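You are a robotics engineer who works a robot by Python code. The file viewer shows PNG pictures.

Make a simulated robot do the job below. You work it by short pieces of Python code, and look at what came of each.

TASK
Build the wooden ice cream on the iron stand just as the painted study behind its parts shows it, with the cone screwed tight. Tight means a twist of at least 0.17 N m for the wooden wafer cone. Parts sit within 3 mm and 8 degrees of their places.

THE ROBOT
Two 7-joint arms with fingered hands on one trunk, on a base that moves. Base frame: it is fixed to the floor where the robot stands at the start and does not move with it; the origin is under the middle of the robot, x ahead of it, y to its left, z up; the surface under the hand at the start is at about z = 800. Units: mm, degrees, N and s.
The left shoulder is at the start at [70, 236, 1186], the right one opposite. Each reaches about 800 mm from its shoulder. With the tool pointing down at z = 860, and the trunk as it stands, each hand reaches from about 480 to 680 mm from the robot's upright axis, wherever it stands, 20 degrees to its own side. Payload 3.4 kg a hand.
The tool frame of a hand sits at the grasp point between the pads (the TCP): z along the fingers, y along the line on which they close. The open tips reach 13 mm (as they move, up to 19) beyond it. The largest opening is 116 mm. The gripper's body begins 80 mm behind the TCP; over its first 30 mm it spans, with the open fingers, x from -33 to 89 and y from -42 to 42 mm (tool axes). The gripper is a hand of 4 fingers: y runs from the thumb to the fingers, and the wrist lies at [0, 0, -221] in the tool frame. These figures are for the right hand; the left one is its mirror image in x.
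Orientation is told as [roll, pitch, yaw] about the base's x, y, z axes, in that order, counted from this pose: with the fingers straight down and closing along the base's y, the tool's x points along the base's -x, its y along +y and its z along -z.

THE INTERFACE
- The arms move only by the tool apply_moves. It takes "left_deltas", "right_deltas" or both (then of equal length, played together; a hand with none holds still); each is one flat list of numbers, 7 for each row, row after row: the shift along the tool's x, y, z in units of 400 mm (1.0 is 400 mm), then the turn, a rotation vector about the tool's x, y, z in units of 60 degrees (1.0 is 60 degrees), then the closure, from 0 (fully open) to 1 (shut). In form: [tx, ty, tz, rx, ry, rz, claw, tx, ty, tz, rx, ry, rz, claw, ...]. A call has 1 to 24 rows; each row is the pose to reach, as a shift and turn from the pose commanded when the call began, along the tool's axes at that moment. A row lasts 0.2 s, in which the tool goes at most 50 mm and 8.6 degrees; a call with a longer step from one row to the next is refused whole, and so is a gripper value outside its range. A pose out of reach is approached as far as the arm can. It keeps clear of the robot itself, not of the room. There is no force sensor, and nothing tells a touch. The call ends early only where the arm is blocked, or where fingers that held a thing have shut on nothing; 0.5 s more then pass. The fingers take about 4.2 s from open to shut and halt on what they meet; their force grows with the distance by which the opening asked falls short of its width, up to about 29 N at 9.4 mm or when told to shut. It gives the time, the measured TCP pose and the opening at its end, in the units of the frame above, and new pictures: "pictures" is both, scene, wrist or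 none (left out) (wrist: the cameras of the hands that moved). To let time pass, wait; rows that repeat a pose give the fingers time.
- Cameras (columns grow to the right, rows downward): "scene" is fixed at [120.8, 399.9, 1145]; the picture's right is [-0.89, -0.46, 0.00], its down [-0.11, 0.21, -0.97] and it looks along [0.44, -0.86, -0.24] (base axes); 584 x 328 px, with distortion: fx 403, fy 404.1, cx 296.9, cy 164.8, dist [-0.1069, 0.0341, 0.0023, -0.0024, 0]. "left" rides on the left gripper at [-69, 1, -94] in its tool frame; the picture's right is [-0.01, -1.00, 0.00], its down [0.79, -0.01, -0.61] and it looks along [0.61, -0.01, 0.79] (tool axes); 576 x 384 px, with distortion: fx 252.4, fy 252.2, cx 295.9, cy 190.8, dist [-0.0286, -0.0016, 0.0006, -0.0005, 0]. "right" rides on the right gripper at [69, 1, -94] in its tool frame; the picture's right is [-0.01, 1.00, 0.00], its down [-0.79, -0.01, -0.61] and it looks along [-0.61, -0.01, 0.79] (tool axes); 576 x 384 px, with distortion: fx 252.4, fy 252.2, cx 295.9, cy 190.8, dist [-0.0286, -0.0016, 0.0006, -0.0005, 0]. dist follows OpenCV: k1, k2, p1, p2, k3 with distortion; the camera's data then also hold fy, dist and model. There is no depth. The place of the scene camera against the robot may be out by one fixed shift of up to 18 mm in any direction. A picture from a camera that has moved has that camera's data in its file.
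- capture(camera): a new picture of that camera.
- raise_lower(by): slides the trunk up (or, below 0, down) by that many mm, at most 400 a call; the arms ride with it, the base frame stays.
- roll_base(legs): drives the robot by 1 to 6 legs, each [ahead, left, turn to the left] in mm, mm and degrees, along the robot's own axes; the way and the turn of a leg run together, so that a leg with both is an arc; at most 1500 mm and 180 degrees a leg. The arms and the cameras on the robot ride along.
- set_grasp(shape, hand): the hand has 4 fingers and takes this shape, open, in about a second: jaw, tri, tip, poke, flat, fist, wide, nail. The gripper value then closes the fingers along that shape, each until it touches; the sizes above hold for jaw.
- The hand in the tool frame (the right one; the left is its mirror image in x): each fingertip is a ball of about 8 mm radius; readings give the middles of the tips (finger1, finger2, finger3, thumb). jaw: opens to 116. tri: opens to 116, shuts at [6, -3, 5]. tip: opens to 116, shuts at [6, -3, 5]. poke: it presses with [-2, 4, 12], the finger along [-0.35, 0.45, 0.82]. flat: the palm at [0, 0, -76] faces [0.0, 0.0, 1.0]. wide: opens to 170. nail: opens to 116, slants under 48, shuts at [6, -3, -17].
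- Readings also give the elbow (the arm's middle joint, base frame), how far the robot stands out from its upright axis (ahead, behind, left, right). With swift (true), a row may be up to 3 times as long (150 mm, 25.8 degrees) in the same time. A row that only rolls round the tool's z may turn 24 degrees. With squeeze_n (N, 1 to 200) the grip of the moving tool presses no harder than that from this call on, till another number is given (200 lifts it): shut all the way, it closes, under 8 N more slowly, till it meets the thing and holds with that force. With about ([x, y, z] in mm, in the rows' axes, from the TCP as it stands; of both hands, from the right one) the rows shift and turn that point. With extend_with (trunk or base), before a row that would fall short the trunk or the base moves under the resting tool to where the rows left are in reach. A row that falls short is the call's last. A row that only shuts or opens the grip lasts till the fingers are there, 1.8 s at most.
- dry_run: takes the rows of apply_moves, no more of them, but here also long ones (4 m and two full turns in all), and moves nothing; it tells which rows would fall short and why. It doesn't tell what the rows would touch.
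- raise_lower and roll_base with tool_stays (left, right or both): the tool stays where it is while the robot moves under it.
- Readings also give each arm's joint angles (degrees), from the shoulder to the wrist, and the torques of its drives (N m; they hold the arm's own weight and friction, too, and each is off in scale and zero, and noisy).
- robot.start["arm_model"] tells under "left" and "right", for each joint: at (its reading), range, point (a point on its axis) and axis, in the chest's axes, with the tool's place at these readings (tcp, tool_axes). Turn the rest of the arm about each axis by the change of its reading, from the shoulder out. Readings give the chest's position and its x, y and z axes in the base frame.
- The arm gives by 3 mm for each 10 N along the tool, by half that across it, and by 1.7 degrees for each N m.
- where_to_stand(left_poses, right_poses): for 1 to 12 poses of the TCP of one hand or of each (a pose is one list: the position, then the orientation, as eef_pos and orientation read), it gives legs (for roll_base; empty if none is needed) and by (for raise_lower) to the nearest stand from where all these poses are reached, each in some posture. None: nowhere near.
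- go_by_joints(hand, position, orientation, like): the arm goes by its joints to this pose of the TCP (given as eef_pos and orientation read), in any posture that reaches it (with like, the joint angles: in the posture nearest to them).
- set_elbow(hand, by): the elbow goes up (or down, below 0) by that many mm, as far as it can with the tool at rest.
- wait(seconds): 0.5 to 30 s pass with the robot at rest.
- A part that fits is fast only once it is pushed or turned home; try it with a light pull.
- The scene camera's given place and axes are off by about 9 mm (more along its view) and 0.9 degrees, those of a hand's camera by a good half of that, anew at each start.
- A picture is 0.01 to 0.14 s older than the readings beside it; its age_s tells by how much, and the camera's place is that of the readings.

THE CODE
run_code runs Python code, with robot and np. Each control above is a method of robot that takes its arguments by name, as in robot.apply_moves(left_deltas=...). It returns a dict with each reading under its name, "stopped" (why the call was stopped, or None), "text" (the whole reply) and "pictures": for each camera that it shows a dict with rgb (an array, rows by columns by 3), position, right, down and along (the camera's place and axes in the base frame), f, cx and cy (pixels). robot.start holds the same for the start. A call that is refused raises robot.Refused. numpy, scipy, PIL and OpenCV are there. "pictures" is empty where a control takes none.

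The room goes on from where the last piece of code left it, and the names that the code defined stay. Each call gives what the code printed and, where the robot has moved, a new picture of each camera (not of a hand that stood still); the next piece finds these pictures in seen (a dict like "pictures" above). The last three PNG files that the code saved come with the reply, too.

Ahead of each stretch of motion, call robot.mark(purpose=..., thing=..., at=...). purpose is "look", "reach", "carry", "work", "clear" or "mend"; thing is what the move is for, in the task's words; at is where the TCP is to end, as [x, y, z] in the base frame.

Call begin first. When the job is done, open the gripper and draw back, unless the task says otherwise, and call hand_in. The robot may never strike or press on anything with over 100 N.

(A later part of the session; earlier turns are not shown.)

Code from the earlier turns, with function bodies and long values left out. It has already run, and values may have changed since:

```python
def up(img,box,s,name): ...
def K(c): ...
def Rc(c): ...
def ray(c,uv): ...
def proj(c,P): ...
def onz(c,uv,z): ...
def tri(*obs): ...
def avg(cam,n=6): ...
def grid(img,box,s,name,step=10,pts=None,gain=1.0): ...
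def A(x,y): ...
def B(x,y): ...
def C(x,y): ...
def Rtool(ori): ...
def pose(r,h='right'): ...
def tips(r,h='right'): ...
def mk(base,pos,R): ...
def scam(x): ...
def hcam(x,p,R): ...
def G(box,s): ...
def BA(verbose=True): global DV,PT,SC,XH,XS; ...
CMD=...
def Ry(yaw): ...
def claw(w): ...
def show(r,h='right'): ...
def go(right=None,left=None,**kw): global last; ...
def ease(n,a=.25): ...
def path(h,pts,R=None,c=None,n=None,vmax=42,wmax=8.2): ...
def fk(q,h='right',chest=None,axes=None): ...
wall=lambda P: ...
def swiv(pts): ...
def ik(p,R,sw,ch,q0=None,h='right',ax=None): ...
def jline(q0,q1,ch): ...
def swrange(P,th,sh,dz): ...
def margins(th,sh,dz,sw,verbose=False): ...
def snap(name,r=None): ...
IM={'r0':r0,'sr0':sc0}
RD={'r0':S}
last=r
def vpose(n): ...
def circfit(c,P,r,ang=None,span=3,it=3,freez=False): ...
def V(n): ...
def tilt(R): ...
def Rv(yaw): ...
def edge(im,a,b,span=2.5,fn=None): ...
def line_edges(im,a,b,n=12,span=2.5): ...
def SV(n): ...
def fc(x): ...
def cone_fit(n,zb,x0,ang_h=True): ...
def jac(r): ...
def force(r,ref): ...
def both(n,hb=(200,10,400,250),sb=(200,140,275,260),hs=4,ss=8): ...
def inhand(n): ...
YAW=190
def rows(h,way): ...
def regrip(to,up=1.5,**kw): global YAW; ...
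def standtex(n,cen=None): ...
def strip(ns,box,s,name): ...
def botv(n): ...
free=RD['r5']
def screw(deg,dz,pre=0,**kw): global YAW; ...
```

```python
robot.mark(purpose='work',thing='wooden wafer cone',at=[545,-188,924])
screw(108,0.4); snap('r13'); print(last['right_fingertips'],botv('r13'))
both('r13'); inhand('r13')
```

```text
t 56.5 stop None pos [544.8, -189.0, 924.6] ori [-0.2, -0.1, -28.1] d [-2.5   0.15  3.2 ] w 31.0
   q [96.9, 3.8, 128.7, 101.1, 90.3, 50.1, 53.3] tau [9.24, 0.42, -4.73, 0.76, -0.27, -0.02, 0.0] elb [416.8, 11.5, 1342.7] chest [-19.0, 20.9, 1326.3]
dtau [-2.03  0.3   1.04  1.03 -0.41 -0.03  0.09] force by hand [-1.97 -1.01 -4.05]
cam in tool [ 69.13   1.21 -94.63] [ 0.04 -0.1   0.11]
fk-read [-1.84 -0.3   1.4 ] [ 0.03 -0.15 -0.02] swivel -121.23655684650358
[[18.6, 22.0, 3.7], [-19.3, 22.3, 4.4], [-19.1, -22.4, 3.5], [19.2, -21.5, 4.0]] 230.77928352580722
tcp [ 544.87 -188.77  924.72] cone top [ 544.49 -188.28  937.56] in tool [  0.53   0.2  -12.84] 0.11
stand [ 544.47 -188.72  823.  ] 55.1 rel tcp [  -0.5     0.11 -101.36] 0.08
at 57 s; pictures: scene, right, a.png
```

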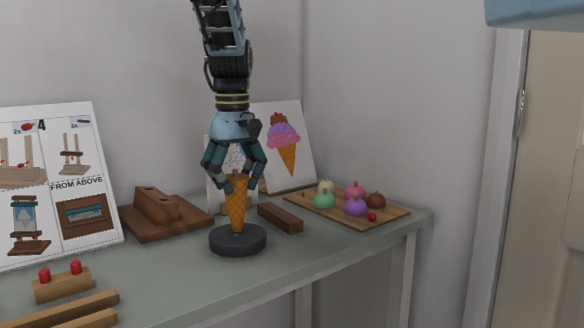

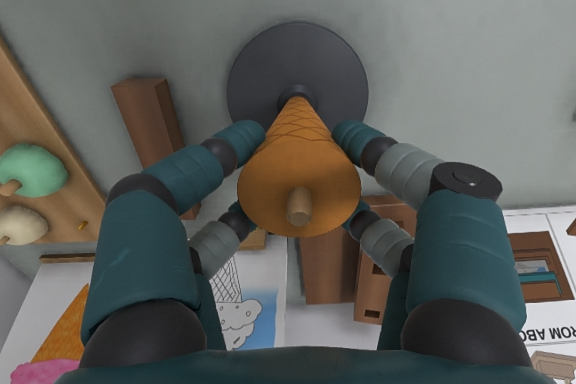

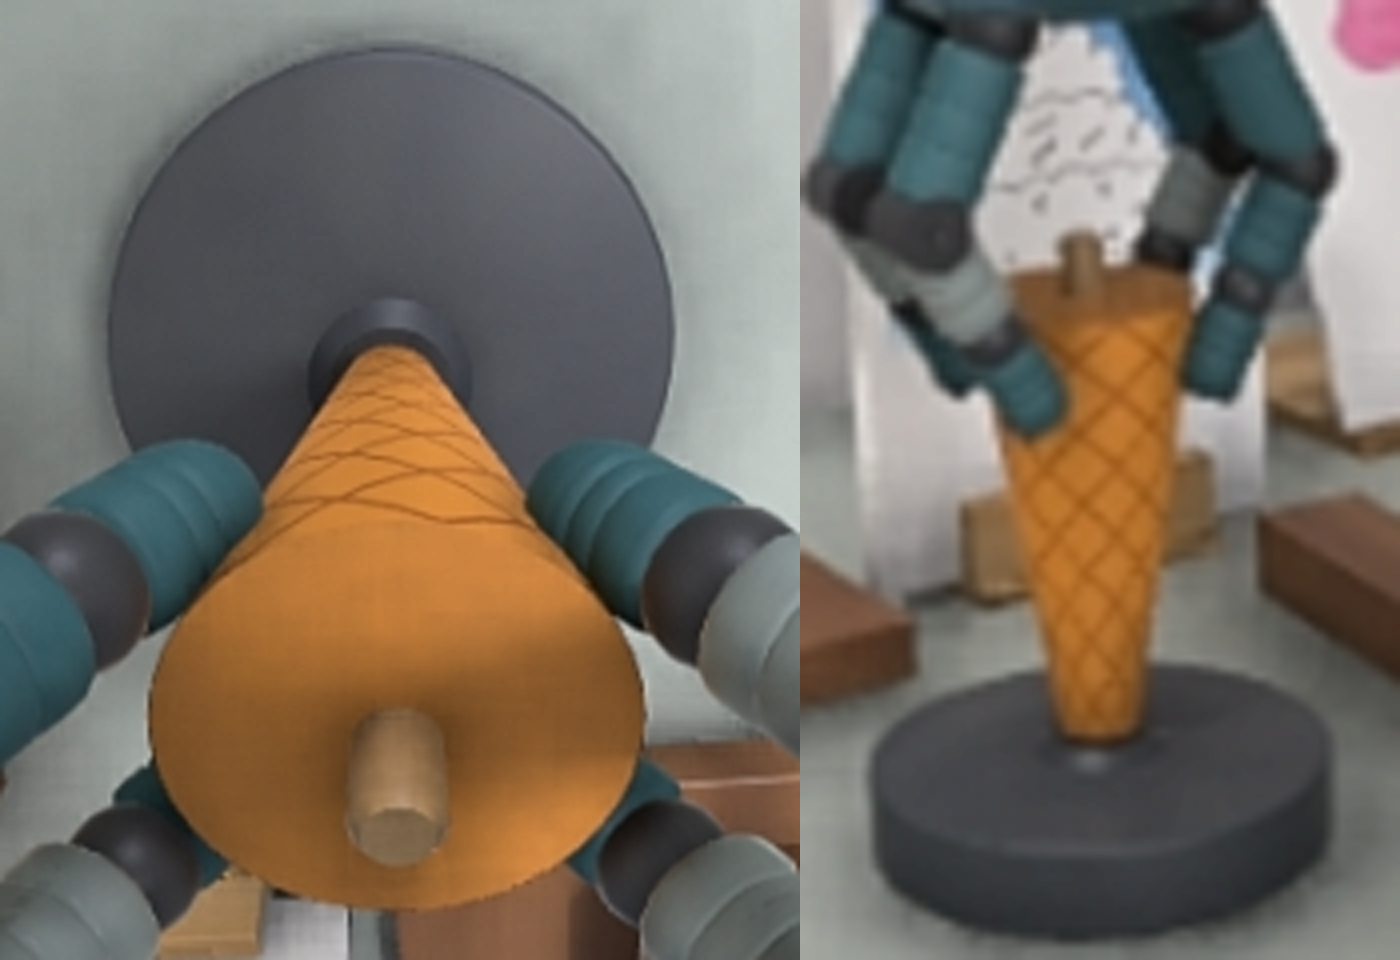

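```python
robot.mark(purpose='work',thing='wooden wafer cone',at=[545,-188,924])
screw(109,0.4); snap('r14'); print(last['right_fingertips'],botv('r14'))
both('r14'); inhand('r14')
```

```text
t 59.7 stop None pos [544.2, -188.6, 923.6] ori [-0.2, -0.3, -137.2] d [-3.1   0.55  2.6 ] w 31.0
   q [96.2, 3.6, 128.1, 100.7, 90.7, 51.1, 162.6] tau [9.43, 1.54, -5.71, 0.42, -0.3, -0.4, -0.03] elb [413.4, 12.3, 1339.2] chest [-19.1, 21.2, 1326.3]
dtau [-1.84  1.42  0.06  0.69 -0.44 -0.41  0.06] force by hand [-0.84 -2.7  -3.47]
cam in tool [ 70.25   1.13 -95.07] [-0.17  0.    0.02]
fk-read [-0.47 -0.69  2.38] [ 0.06 -0.38 -0.03] swivel -120.24912123448374
[[18.6, 22.0, 3.7], [-19.3, 22.3, 4.4], [-19.1, -22.4, 3.5], [19.2, -21.5, 4.0]] 230.893536121673
tcp [ 544.88 -188.38  923.91] cone top [ 545.02 -187.95  936.56] in tool [  0.33  -0.25 -12.65] 0.07
stand [ 544.86 -187.45  823.  ] 54.97 rel tcp [  -0.05    0.9  -101.02] 0.07
at 60 s; pictures: scene, right, a.png
```

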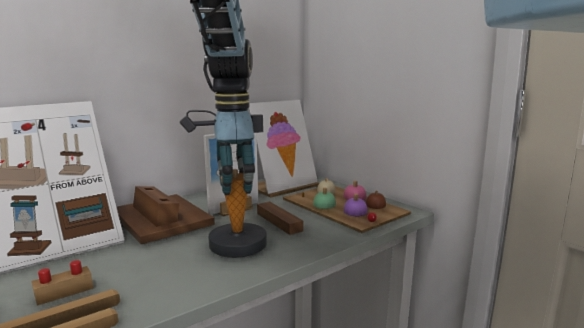

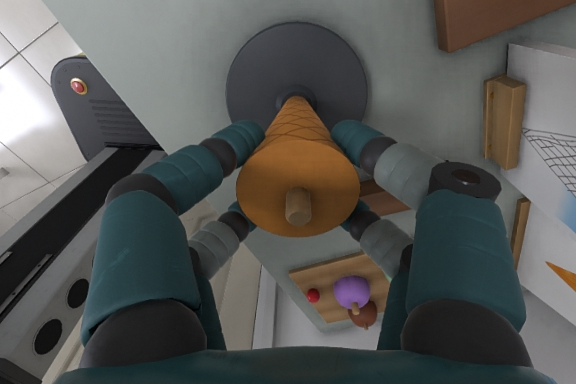

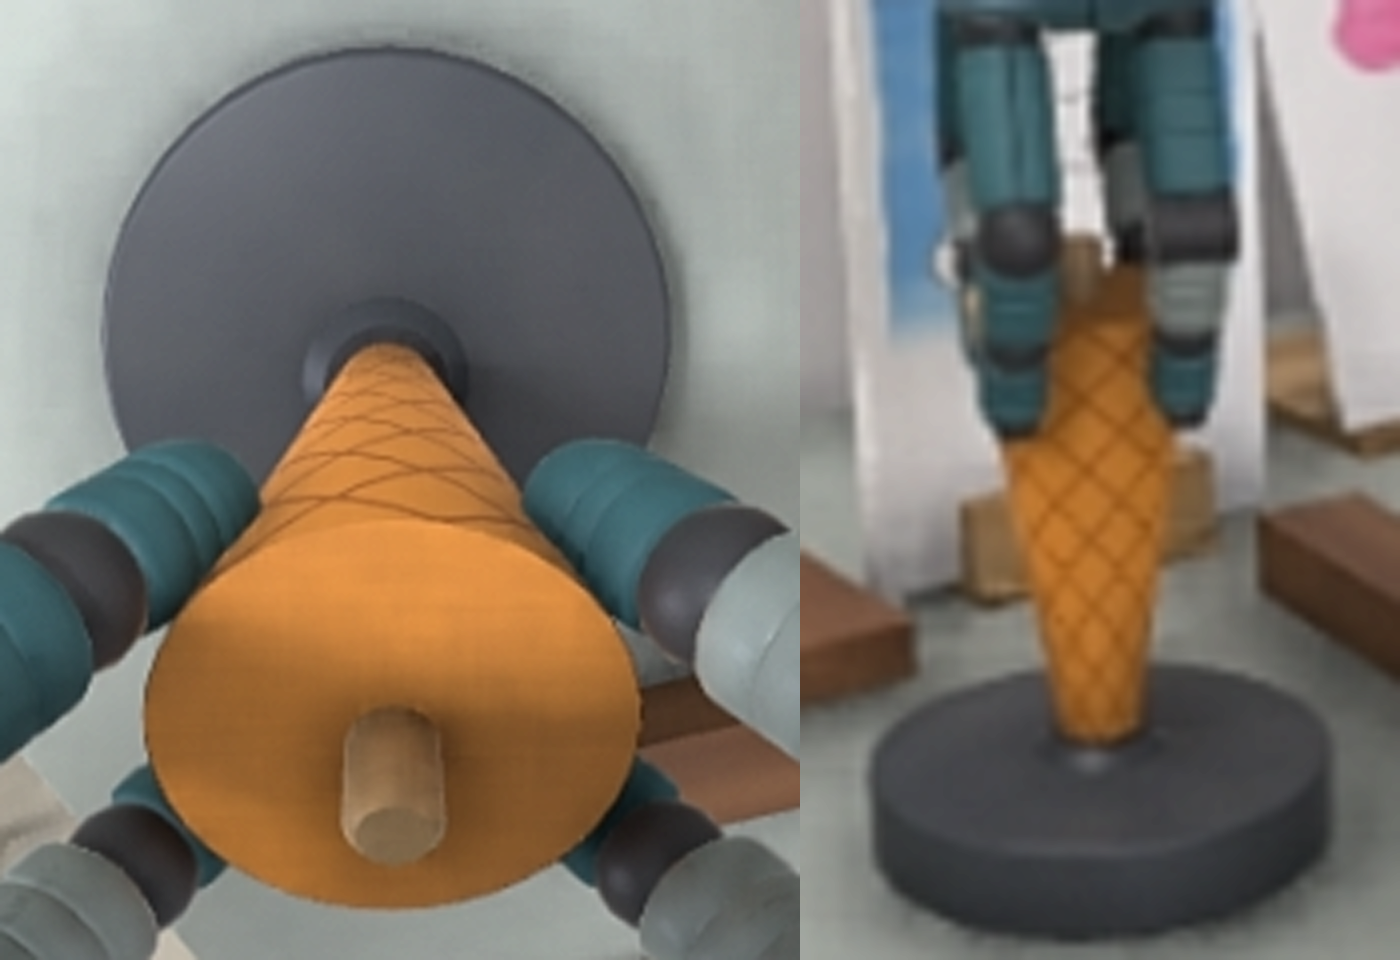

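```python
robot.mark(purpose='work',thing='wooden wafer cone',at=[545,-188,924])
regrip(190,up=2.8)
CMD_shift=np.array([0,.3,0])
screw(100,0.3,pre=2.5); snap('r15'); print(last['right_fingertips'],botv('r15'))
both('r15'); inhand('r15')
```

```text
t 65.9 stop None pos [545.1, -188.6, 925.2] ori [0.1, -0.3, -170.2] d [-2.2   0.55  1.4 ] w 31.3
   q [98.2, 4.9, 129.7, 100.8, 88.3, 48.8, -164.0] tau [11.25, 0.72, -6.48, -0.24, 0.0, -0.28, -0.09] elb [414.7, 4.2, 1347.5] chest [-18.8, 20.7, 1326.7]
t 69.2 stop None pos [544.5, -187.0, 923.9] ori [0.0, 0.2, 89.7] d [-2.8   2.15  2.9 ] w 30.6
   q [96.9, 4.2, 128.9, 100.7, 89.8, 49.9, -64.3] tau [9.8, 0.66, -5.6, -0.19, 0.01, -0.28, -0.04] elb [414.6, 12.2, 1341.9] chest [-19.5, 20.7, 1326.7]
dtau [-1.47  0.54  0.17  0.08 -0.13 -0.29  0.05] force by hand [ 0.32 -1.57 -3.65]
cam in tool [ 69.33  -1.36 -95.66] [-0.17 -0.11 -0.14]
fk-read [-1.56 -3.17  1.72] [-0.01  0.01  0.03] swivel -121.54283107601286
[[18.6, 20.7, 4.2], [-19.2, 24.0, 4.1], [-18.7, -22.9, 4.3], [19.7, -21.1, 4.0]] 231.04594341828385
tcp [ 545.39 -187.14  924.55] cone top [ 545.32 -187.19  937.27] in tool [  0.08   0.09 -12.73] 0.09
stand [ 545.84 -186.65  823.  ] 55.21 rel tcp [   0.44    0.23 -100.79] 0.09
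at 69 s; pictures: scene, right, a.png
```

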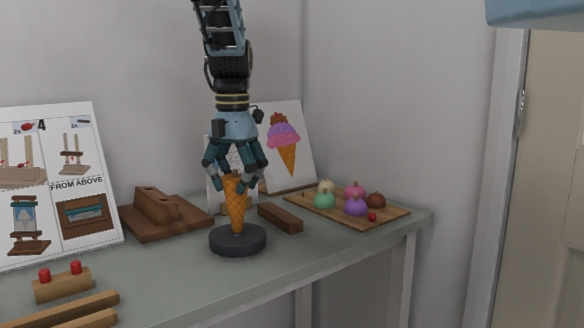

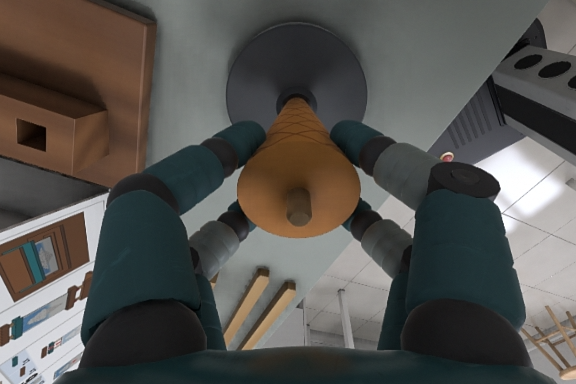

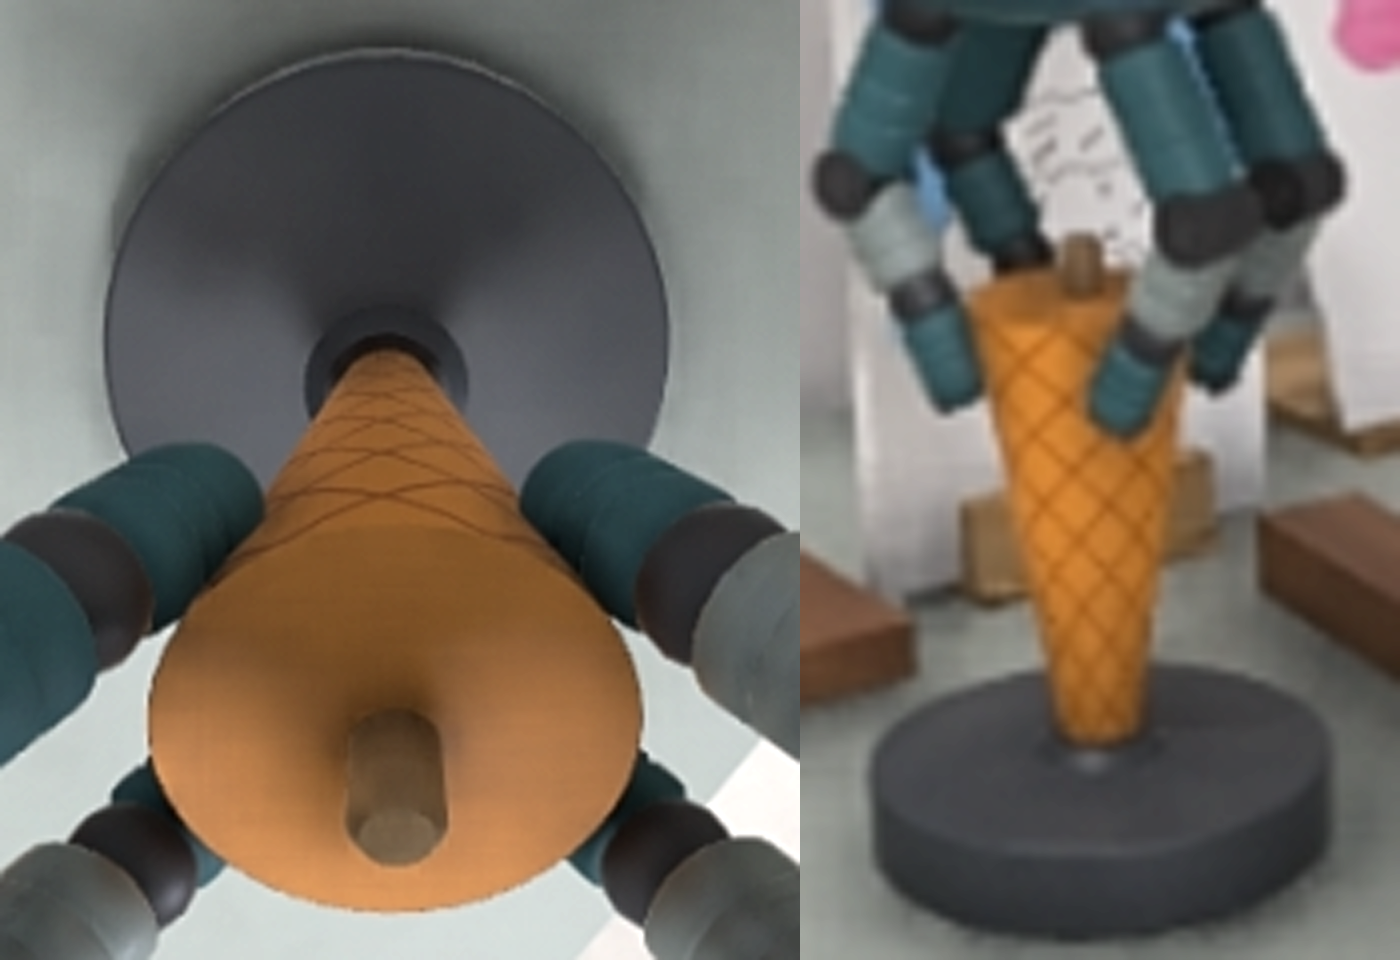

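```python
robot.mark(purpose='work',thing='wooden wafer cone',at=[545,-188,924])
screw(100,0.3); snap('r16'); print(last['right_fingertips'],botv('r16'))
both('r16'); inhand('r16')
```

```text
t 72.2 stop None pos [544.5, -186.6, 923.5] ori [-0.2, 0.1, -9.8] d [-2.8   2.55  2.8 ] w 30.1
   q [96.8, 4.3, 129.0, 100.4, 89.7, 50.0, 35.4] tau [10.02, 0.96, -5.71, -0.28, 0.03, -0.45, -0.03] elb [416.5, 8.1, 1338.4] chest [-20.5, 21.4, 1326.3]
dtau [-1.25  0.84  0.06 -0.01 -0.11 -0.46  0.06] force by hand [ 0.83 -2.01 -3.93]
cam in tool [ 68.39  -0.75 -94.58] [-0.09  0.06 -0.03]
fk-read [-2.   -2.07  0.97] [ 0.12 -0.05  0.04] swivel -121.59365466421184
[[18.6, 20.7, 4.2], [-19.2, 24.0, 4.1], [-18.7, -22.9, 4.3], [19.7, -21.1, 4.0]] 231.1635469162467
tcp [ 544.64 -187.29  923.55] cone top [ 544.31 -186.97  936.5 ] in tool [  0.42   0.22 -12.94] 0.12
stand [ 544.53 -187.3   823.  ] 54.95 rel tcp [  -0.05   -0.02 -100.73] 0.08
at 72 s; pictures: scene, right, a.png
```

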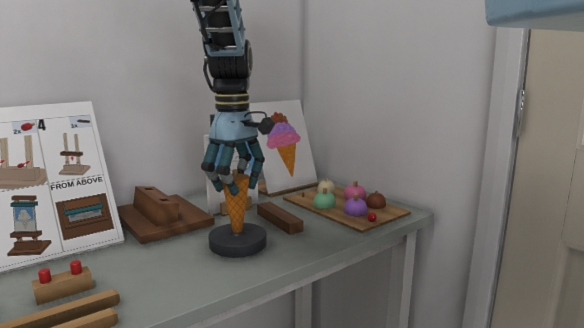

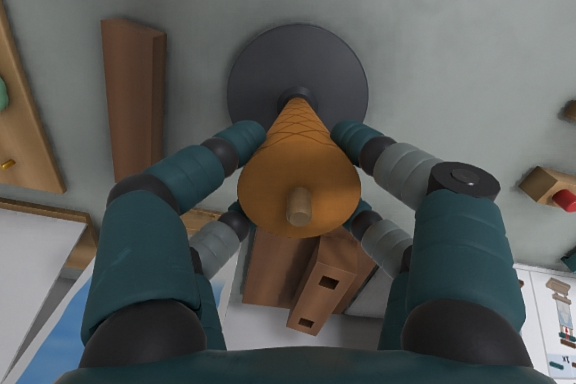

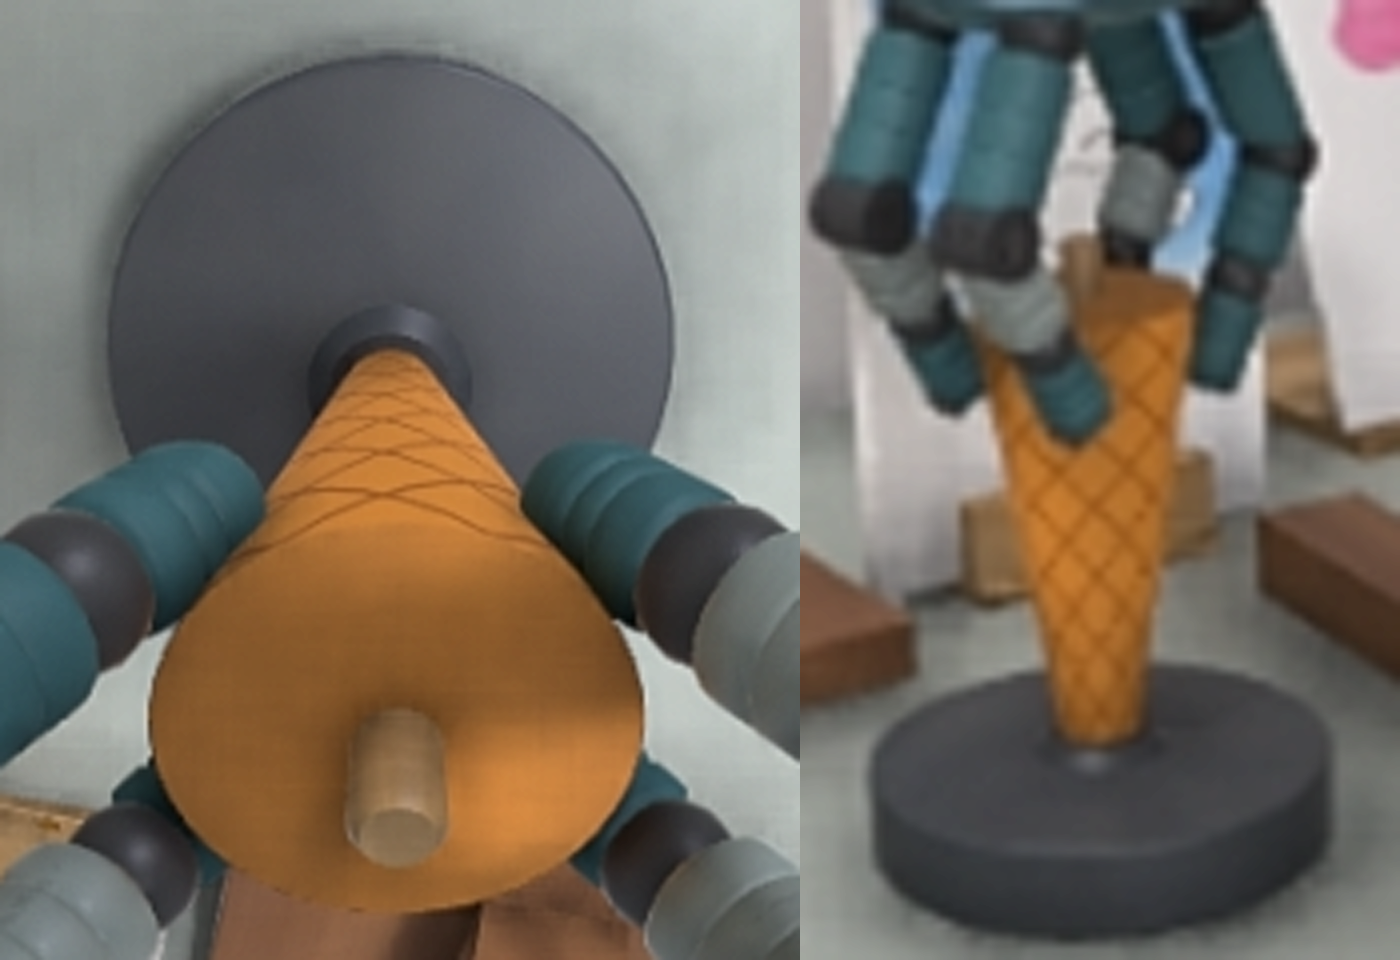

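```python
robot.mark(purpose='work',thing='wooden wafer cone',at=[545,-188,923])
screw(65,0.2); snap('r17'); print(last['right_fingertips'],botv('r17'))
both('r17'); inhand('r17')
```

```text
t 74.3 stop None pos [544.6, -188.7, 923.5] ori [-0.3, 0.0, -75.1] d [-2.7   0.45  3.  ] w 30.2
   q [96.5, 4.1, 128.7, 100.6, 90.4, 50.5, 100.3] tau [9.12, 1.28, -5.78, 0.98, -0.31, -0.45, -0.03] elb [415.4, 10.9, 1342.3] chest [-20.0, 21.7, 1326.3]
dtau [-2.15  1.16 -0.01  1.25 -0.45 -0.46  0.06] force by hand [-1.46 -3.04 -3.34]
cam in tool [ 70.3    2.07 -94.71] [-0.24  0.04 -0.1 ]
fk-read [-2.27  0.08  0.87] [ 0.18 -0.28  0.01] swivel -121.02703691297785
[[19.0, 22.1, 4.0], [-19.0, 21.8, 4.0], [-18.7, -22.9, 4.3], [19.3, -21.4, 3.7]] 231.16168224299065
tcp [ 545.23 -187.81  923.62] cone top [ 545.51 -187.62  936.28] in tool [  0.13   0.28 -12.66] 0.12
stand [ 545.1  -187.63  823.  ] 55.11 rel tcp [  -0.16    0.31 -100.23] 0.07
at 74 s; pictures: scene, right, a.png
```

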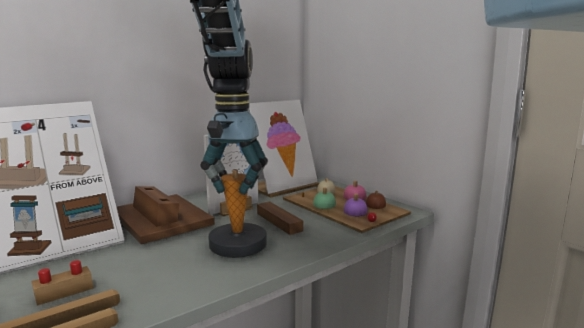

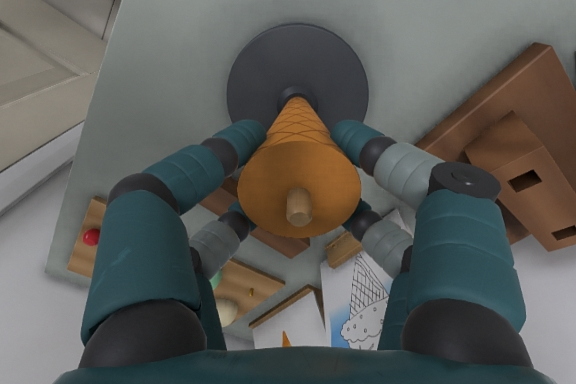

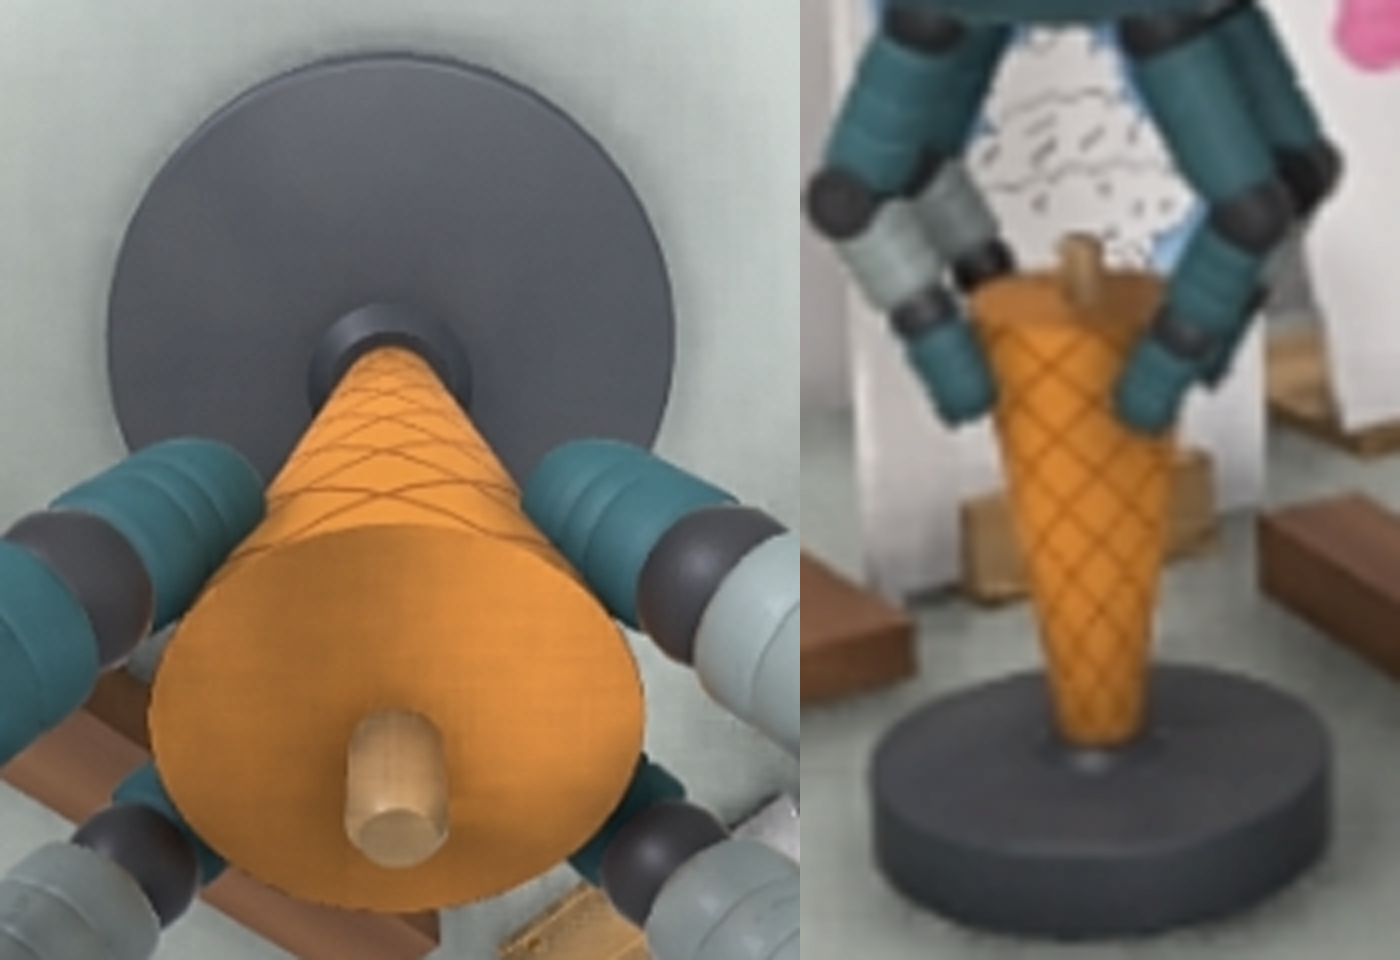

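```python
robot.mark(purpose='work',thing='wooden wafer cone',at=[545,-188,923])
screw(65,0.2); snap('r18'); print(last['right_fingertips'],botv('r18'))
both('r18'); inhand('r18')
strip(['sr4','sr6','sr8','sr11','sr14','sr18'],(226,215,248,242),11,'b.png')
```

```text
t 76.4 stop None pos [544.9, -188.9, 923.2] ori [0.0, -0.2, -140.1] d [-2.4   0.25  2.9 ] w 30.5
   q [96.1, 3.8, 128.4, 100.6, 90.7, 50.7, 165.5] tau [9.77, 0.29, -4.94, 1.27, -0.28, -0.18, -0.03] elb [416.6, 11.1, 1338.8] chest [-19.4, 21.6, 1325.9]
dtau [-1.5   0.17  0.83  1.54 -0.42 -0.19  0.06] force by hand [-2.35 -1.37 -2.73]
cam in tool [ 70.1    0.88 -93.75] [-0.03 -0.2   0.11]
fk-read [-2.28 -0.66  0.33] [ 0.01 -0.13 -0.13] swivel -120.4513461786789
[[19.3, 21.1, 3.9], [-19.0, 21.8, 4.0], [-18.7, -22.9, 4.3], [19.1, -22.1, 3.5]] 231.27368296716276
tcp [ 545.34 -188.66  922.91] cone top [ 545.36 -188.53  935.78] in tool [  0.04  -0.08 -12.86] 0.08
stand [ 545.34 -188.36  823.  ] 54.96 rel tcp [  -0.04    0.26 -100.06] 0.08
at 76 s; pictures: scene, right, a.png, b.png
```

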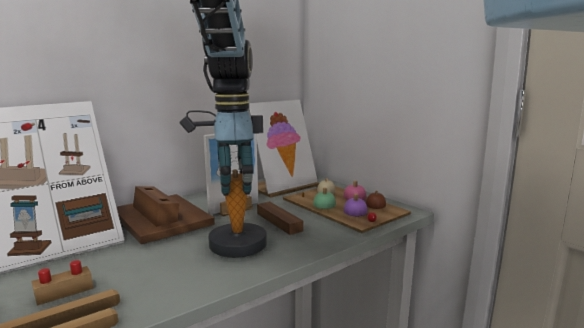

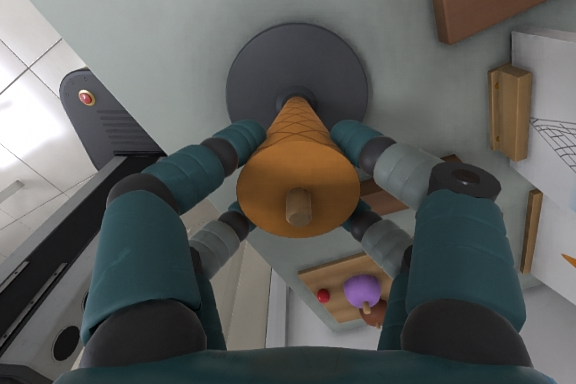

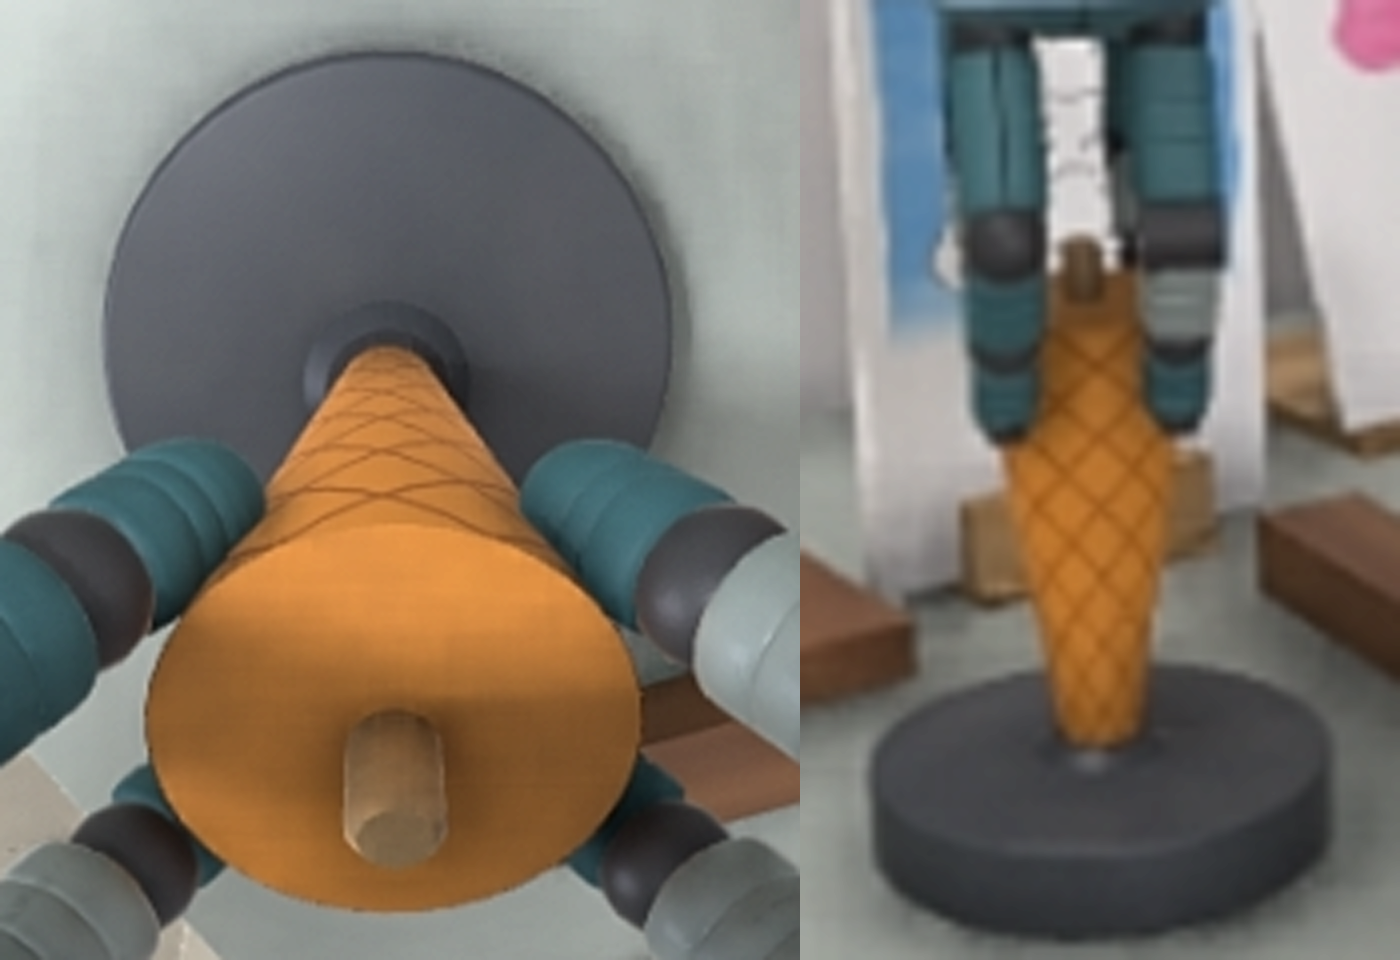

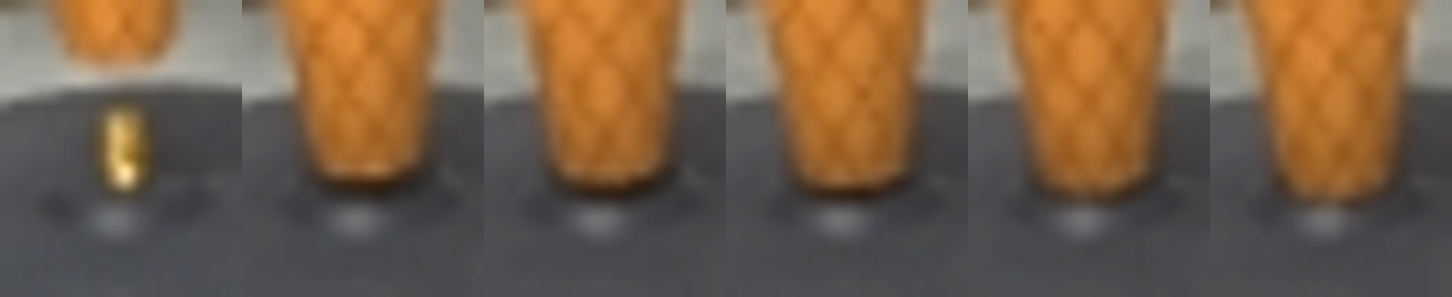

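```python
robot.mark(purpose='work',thing='wooden wafer cone',at=[545,-188,923])
def regrip(to,up=1.5,sh=(0,0),**kw):
    global YAW
    P=CMD['right'][0]+[sh[0],sh[1],up]; n=int(np.ceil(abs(to-YAW)/23.5)); c=claw(52)
    w=[(P,Rv(YAW),1.),(P,Rv(YAW),c)]+[(P,Rv(YAW+(to-YAW)*k/n),c) for k in range(1,n+1)]+[(P,Rv(to),1.)]
    go(w,**kw); YAW=to
regrip(165,up=2.6,sh=(.2,.4))
screw(90,0.25,pre=2.5); snap('r19'); print(last['right_fingertips'],botv('r19'))
both('r19'); inhand('r19')
```

```text
t 81.9 stop None pos [544.5, -188.2, 924.3] ori [0.5, -0.2, 164.7] d [-3.    0.55  1.4 ] w 30.2
   q [98.6, 5.5, 130.5, 100.7, 87.7, 47.8, -139.0] tau [11.39, -0.62, -5.91, -0.7, 0.2, -0.12, -0.1] elb [415.1, 4.7, 1348.8] chest [-18.8, 18.6, 1327.6]
t 85.1 stop None pos [544.5, -187.3, 922.8] ori [0.1, 0.2, 74.8] d [-3.    1.45  2.65] w 30.6
   q [97.3, 4.6, 129.6, 100.6, 89.5, 49.2, -49.3] tau [10.71, -1.06, -4.04, -1.0, 0.26, 0.45, -0.05] elb [420.3, 5.1, 1345.3] chest [-21.5, 20.3, 1327.6]
dtau [-0.56 -1.18  1.73 -0.73  0.12  0.44  0.04] force by hand [ 0.36  2.42 -3.87]
cam in tool [ 69.91   0.33 -94.46] [-0.   -0.13 -0.02]
fk-read [-3.5 -1.5  2. ] [ 0.15 -0.2  -0.11] swivel -122.52471123664441
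[[17.6, 22.5, 3.9], [-18.8, 21.9, 4.2], [-19.2, -22.2, 4.5], [18.6, -20.5, 4.6]] 231.27798682972718
tcp [ 544.54 -187.75  922.85] cone top [ 544.37 -187.86  935.7 ] in tool [  0.19   0.16 -12.85] 0.07
stand [ 544.68 -187.72  823.  ] 55.05 rel tcp [  0.13  -0.03 -99.67] 0.07
at 85 s; pictures: scene, right, a.png
```

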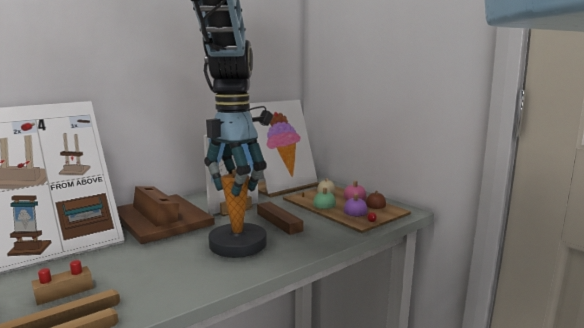

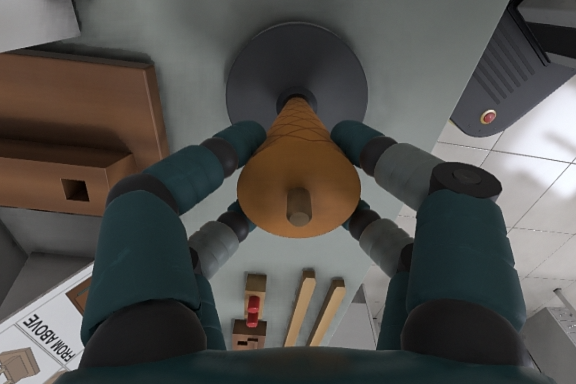

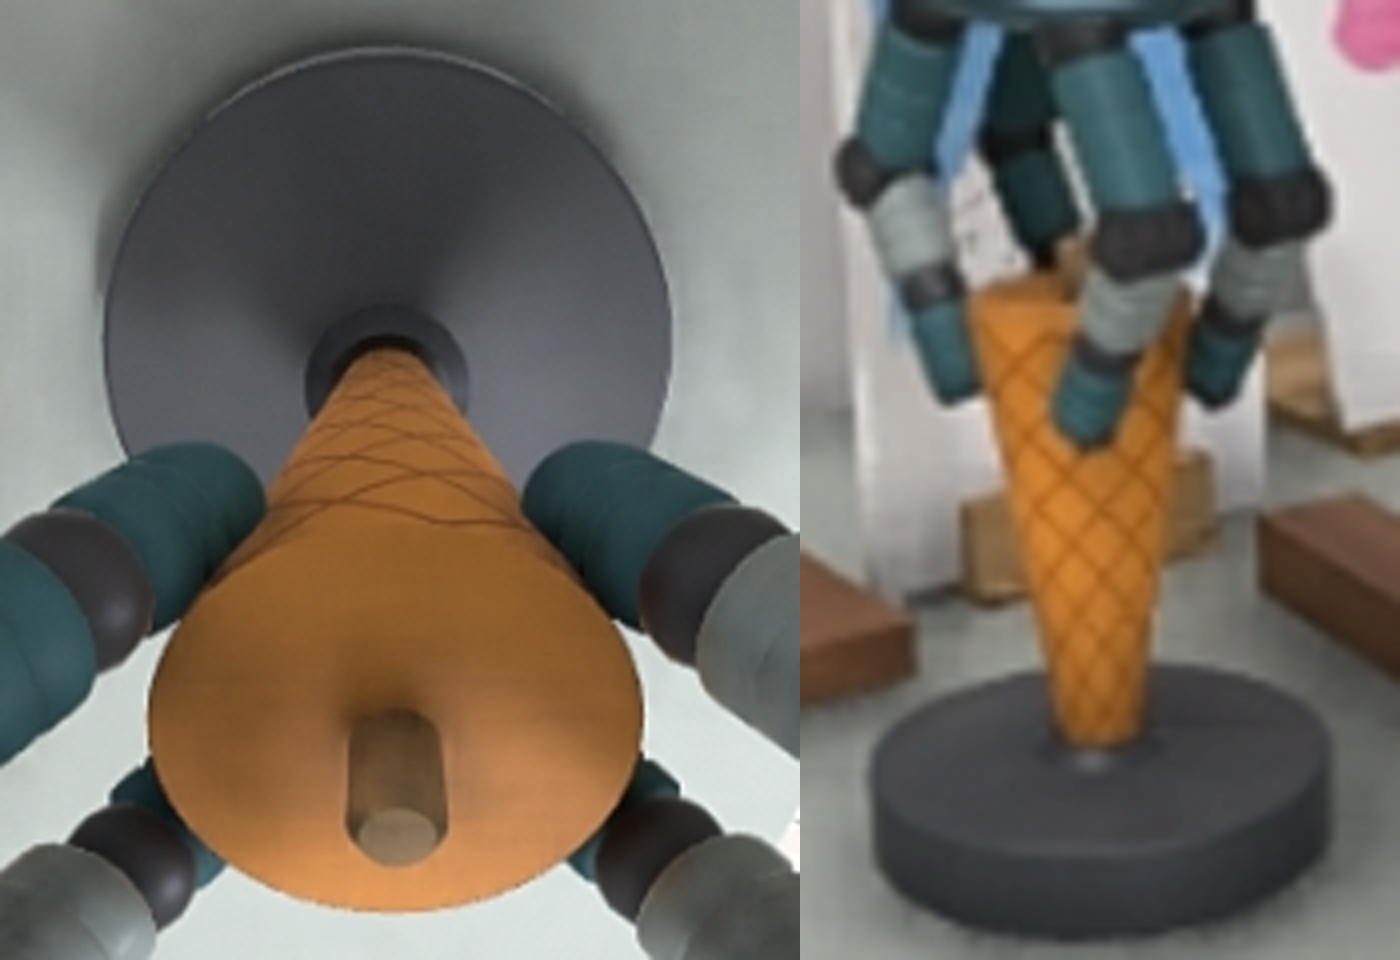

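```python
robot.mark(purpose='work',thing='wooden wafer cone',at=[545,-188,923])
screw(72,0.2); snap('r20'); print(last['right_fingertips'],botv('r20'))
both('r20'); inhand('r20')
```

```text
t 87.5 stop None pos [545.1, -187.9, 921.0] ori [-0.2, 0.1, 3.8] d [-2.4   0.85  1.05] w 27.1
   q [96.5, 4.2, 129.1, 100.5, 90.3, 49.8, 21.6] tau [11.74, 0.05, -5.83, 0.79, 0.12, -0.03, 0.31] elb [418.1, 10.0, 1338.0] chest [-18.6, 20.0, 1327.3]
dtau [ 0.47 -0.07 -0.06  1.06 -0.02 -0.04  0.4 ] force by hand [-1.33 -0.2   1.82]
cam in tool [ 67.48   0.23 -94.88] [-0.07 -0.1  -0.11]
fk-read [-1.85 -2.21  1.87] [ 0.07 -0.09 -0.11] swivel -121.4313036501257
[[18.8, 19.8, 3.6], [-19.1, 22.2, 5.6], [-18.8, -21.3, 3.7], [18.4, -20.6, 3.5]] 231.16666666666666
tcp [ 545.89 -187.99  921.25] cone top [ 545.53 -187.96  934.25] in tool [  0.37   0.02 -13.  ] 0.3
stand [ 546.28 -188.03  823.  ] 55.02 rel tcp [  0.37  -0.04 -98.18] 0.07
at 87 s; pictures: scene, right, a.png
```

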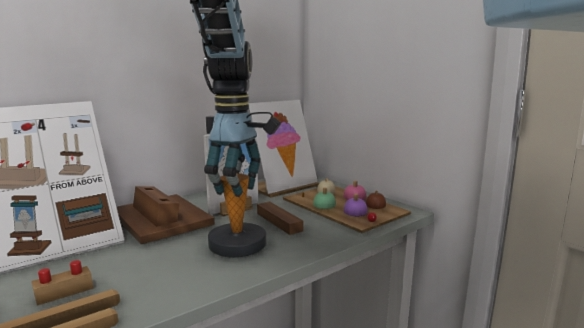

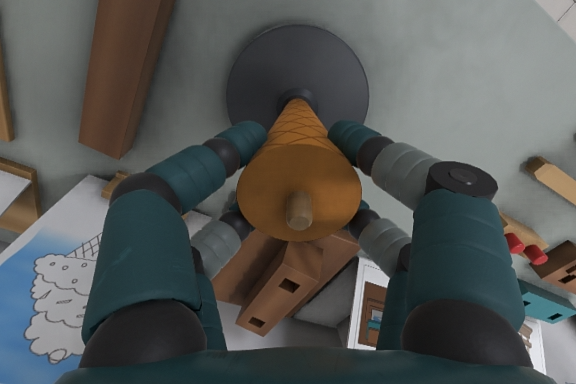

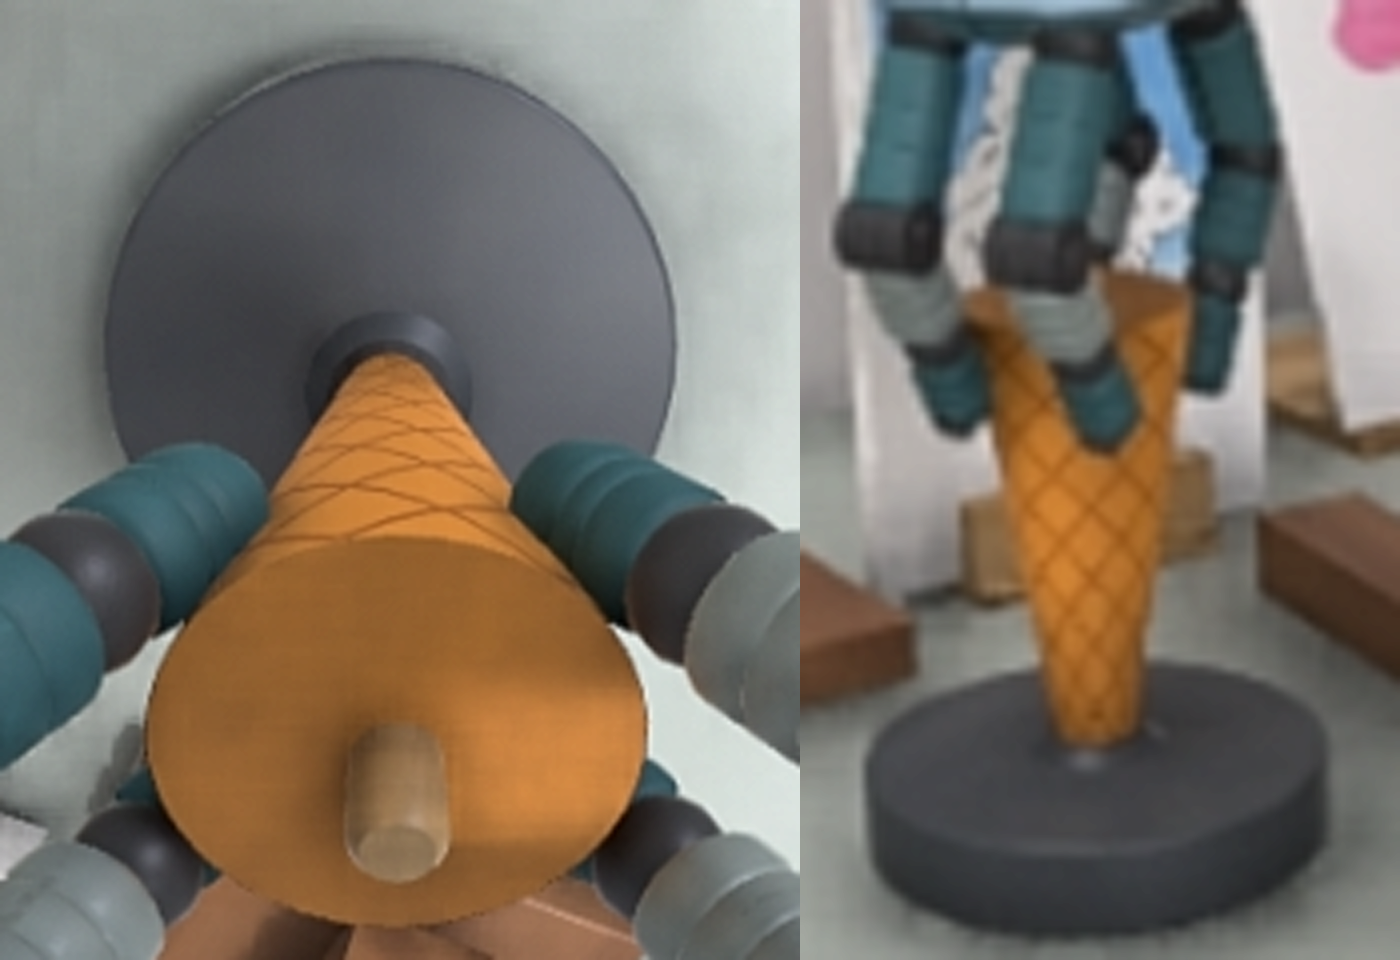

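```python
OFF=np.array([-2.3,.5,.9])
P=CMD['right'][0].copy()
robot.mark(purpose='clear',thing='wooden wafer cone',at=[545,-188,985])
w=[(P,Rv(YAW),claw(62))]+path('right',[P+[0,0,62]],Rv(YAW),claw(62),n=4)
go(w); snap('r21')
h=V('r21')
for z in (934,935,936,937): print(circfit(h,[546,-188,z],26.1))
print(circfit(h,[546,-188,823],55,ang=183+np.arange(-95,95,4)))
w=path('right',[np.array([500,-330,1000])-OFF,np.array([432,-525,950])-OFF,np.array([429.6,-532.3,885])-OFF],Rv(-24),claw(62))
d=robot.dry_run(right_deltas=rows('right',w+[(np.array([429.6,-532.3,820])-OFF,Rv(-24),0)])); print(d['text'],len(w))
if 'every row' in d['text']:
    robot.mark(purpose='reach',thing='pink scoop',at=[429.6,-532.3,822])
    go(w); snap('r22')
    grid(IM['r22']['rgb'],(180,0,480,260),5,'a.png',10,gain=1.5)
    grid(IM['sr22']['rgb'],(300,130,410,235),10,'b.png',5,pts=proj(SC,tips(last)),gain=1.5)
    grid(IM['r21']['rgb'],(200,0,400,200),5,'c.png',10,gain=1.5)
```

```text
t 90.3 stop None pos [544.1, -187.2, 983.9] ori [-0.2, 0.1, 3.2] d [-3.4   1.55  1.95] w 62.0
   q [104.5, 0.5, 123.4, 106.8, 84.0, 54.1, 23.6] tau [10.7, -0.31, -5.33, -1.09, 0.15, -0.05, -0.04] elb [403.2, 17.7, 1383.5] chest [-19.6, 20.8, 1328.2]
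cam in tool [ 68.48  -0.52 -94.68] [-0.09 -0.07 -0.07]
fk-read [-1.3  -1.97  1.17] [ 0.1  -0.16 -0.01] swivel -121.87128560663088
(array([ 545.98, -187.68,  934.  ]), np.float64(26.47), np.float64(0.17))
(array([ 545.52, -187.7 ,  935.  ]), np.float64(26.29), np.float64(0.17))
(array([ 545.05, -187.73,  936.  ]), np.float64(26.11), np.float64(0.17))
(array([ 544.58, -187.76,  937.  ]), np.float64(25.93), np.float64(0.17))
(array([ 545.16, -188.03,  823.  ]), np.float64(54.98), np.float64(0.1))
every row is in reach
right fingertips at the last pose, as now bent (base frame): [[428.0, -489.0, 815.0], [463.0, -504.0, 815.0], [431.0, -576.0, 815.0], [396.0, -560.0, 815.0]] 13
t 93.5 stop None pos [429.2, -532.4, 885.2] ori [-0.1, -0.1, -24.1] d [-2.7  0.4  1.1] w 62.0
   q [75.0, 69.1, 144.2, 60.7, 73.1, 52.6, 25.2] tau [0.95, 3.62, -4.37, -1.44, 0.14, -0.05, -0.03] elb [394.6, -287.0, 1284.6] chest [-20.4, 18.7, 1328.6]
cam in tool [ 69.22  -0.31 -94.12] [-0.04  0.02 -0.07]
fk-read [-2.09 -1.53  0.66] [ 0.08 -0.09 -0.03] swivel -123.11817245080717
at 93 s; pictures: scene, right, a.png, b.png, c.png
```

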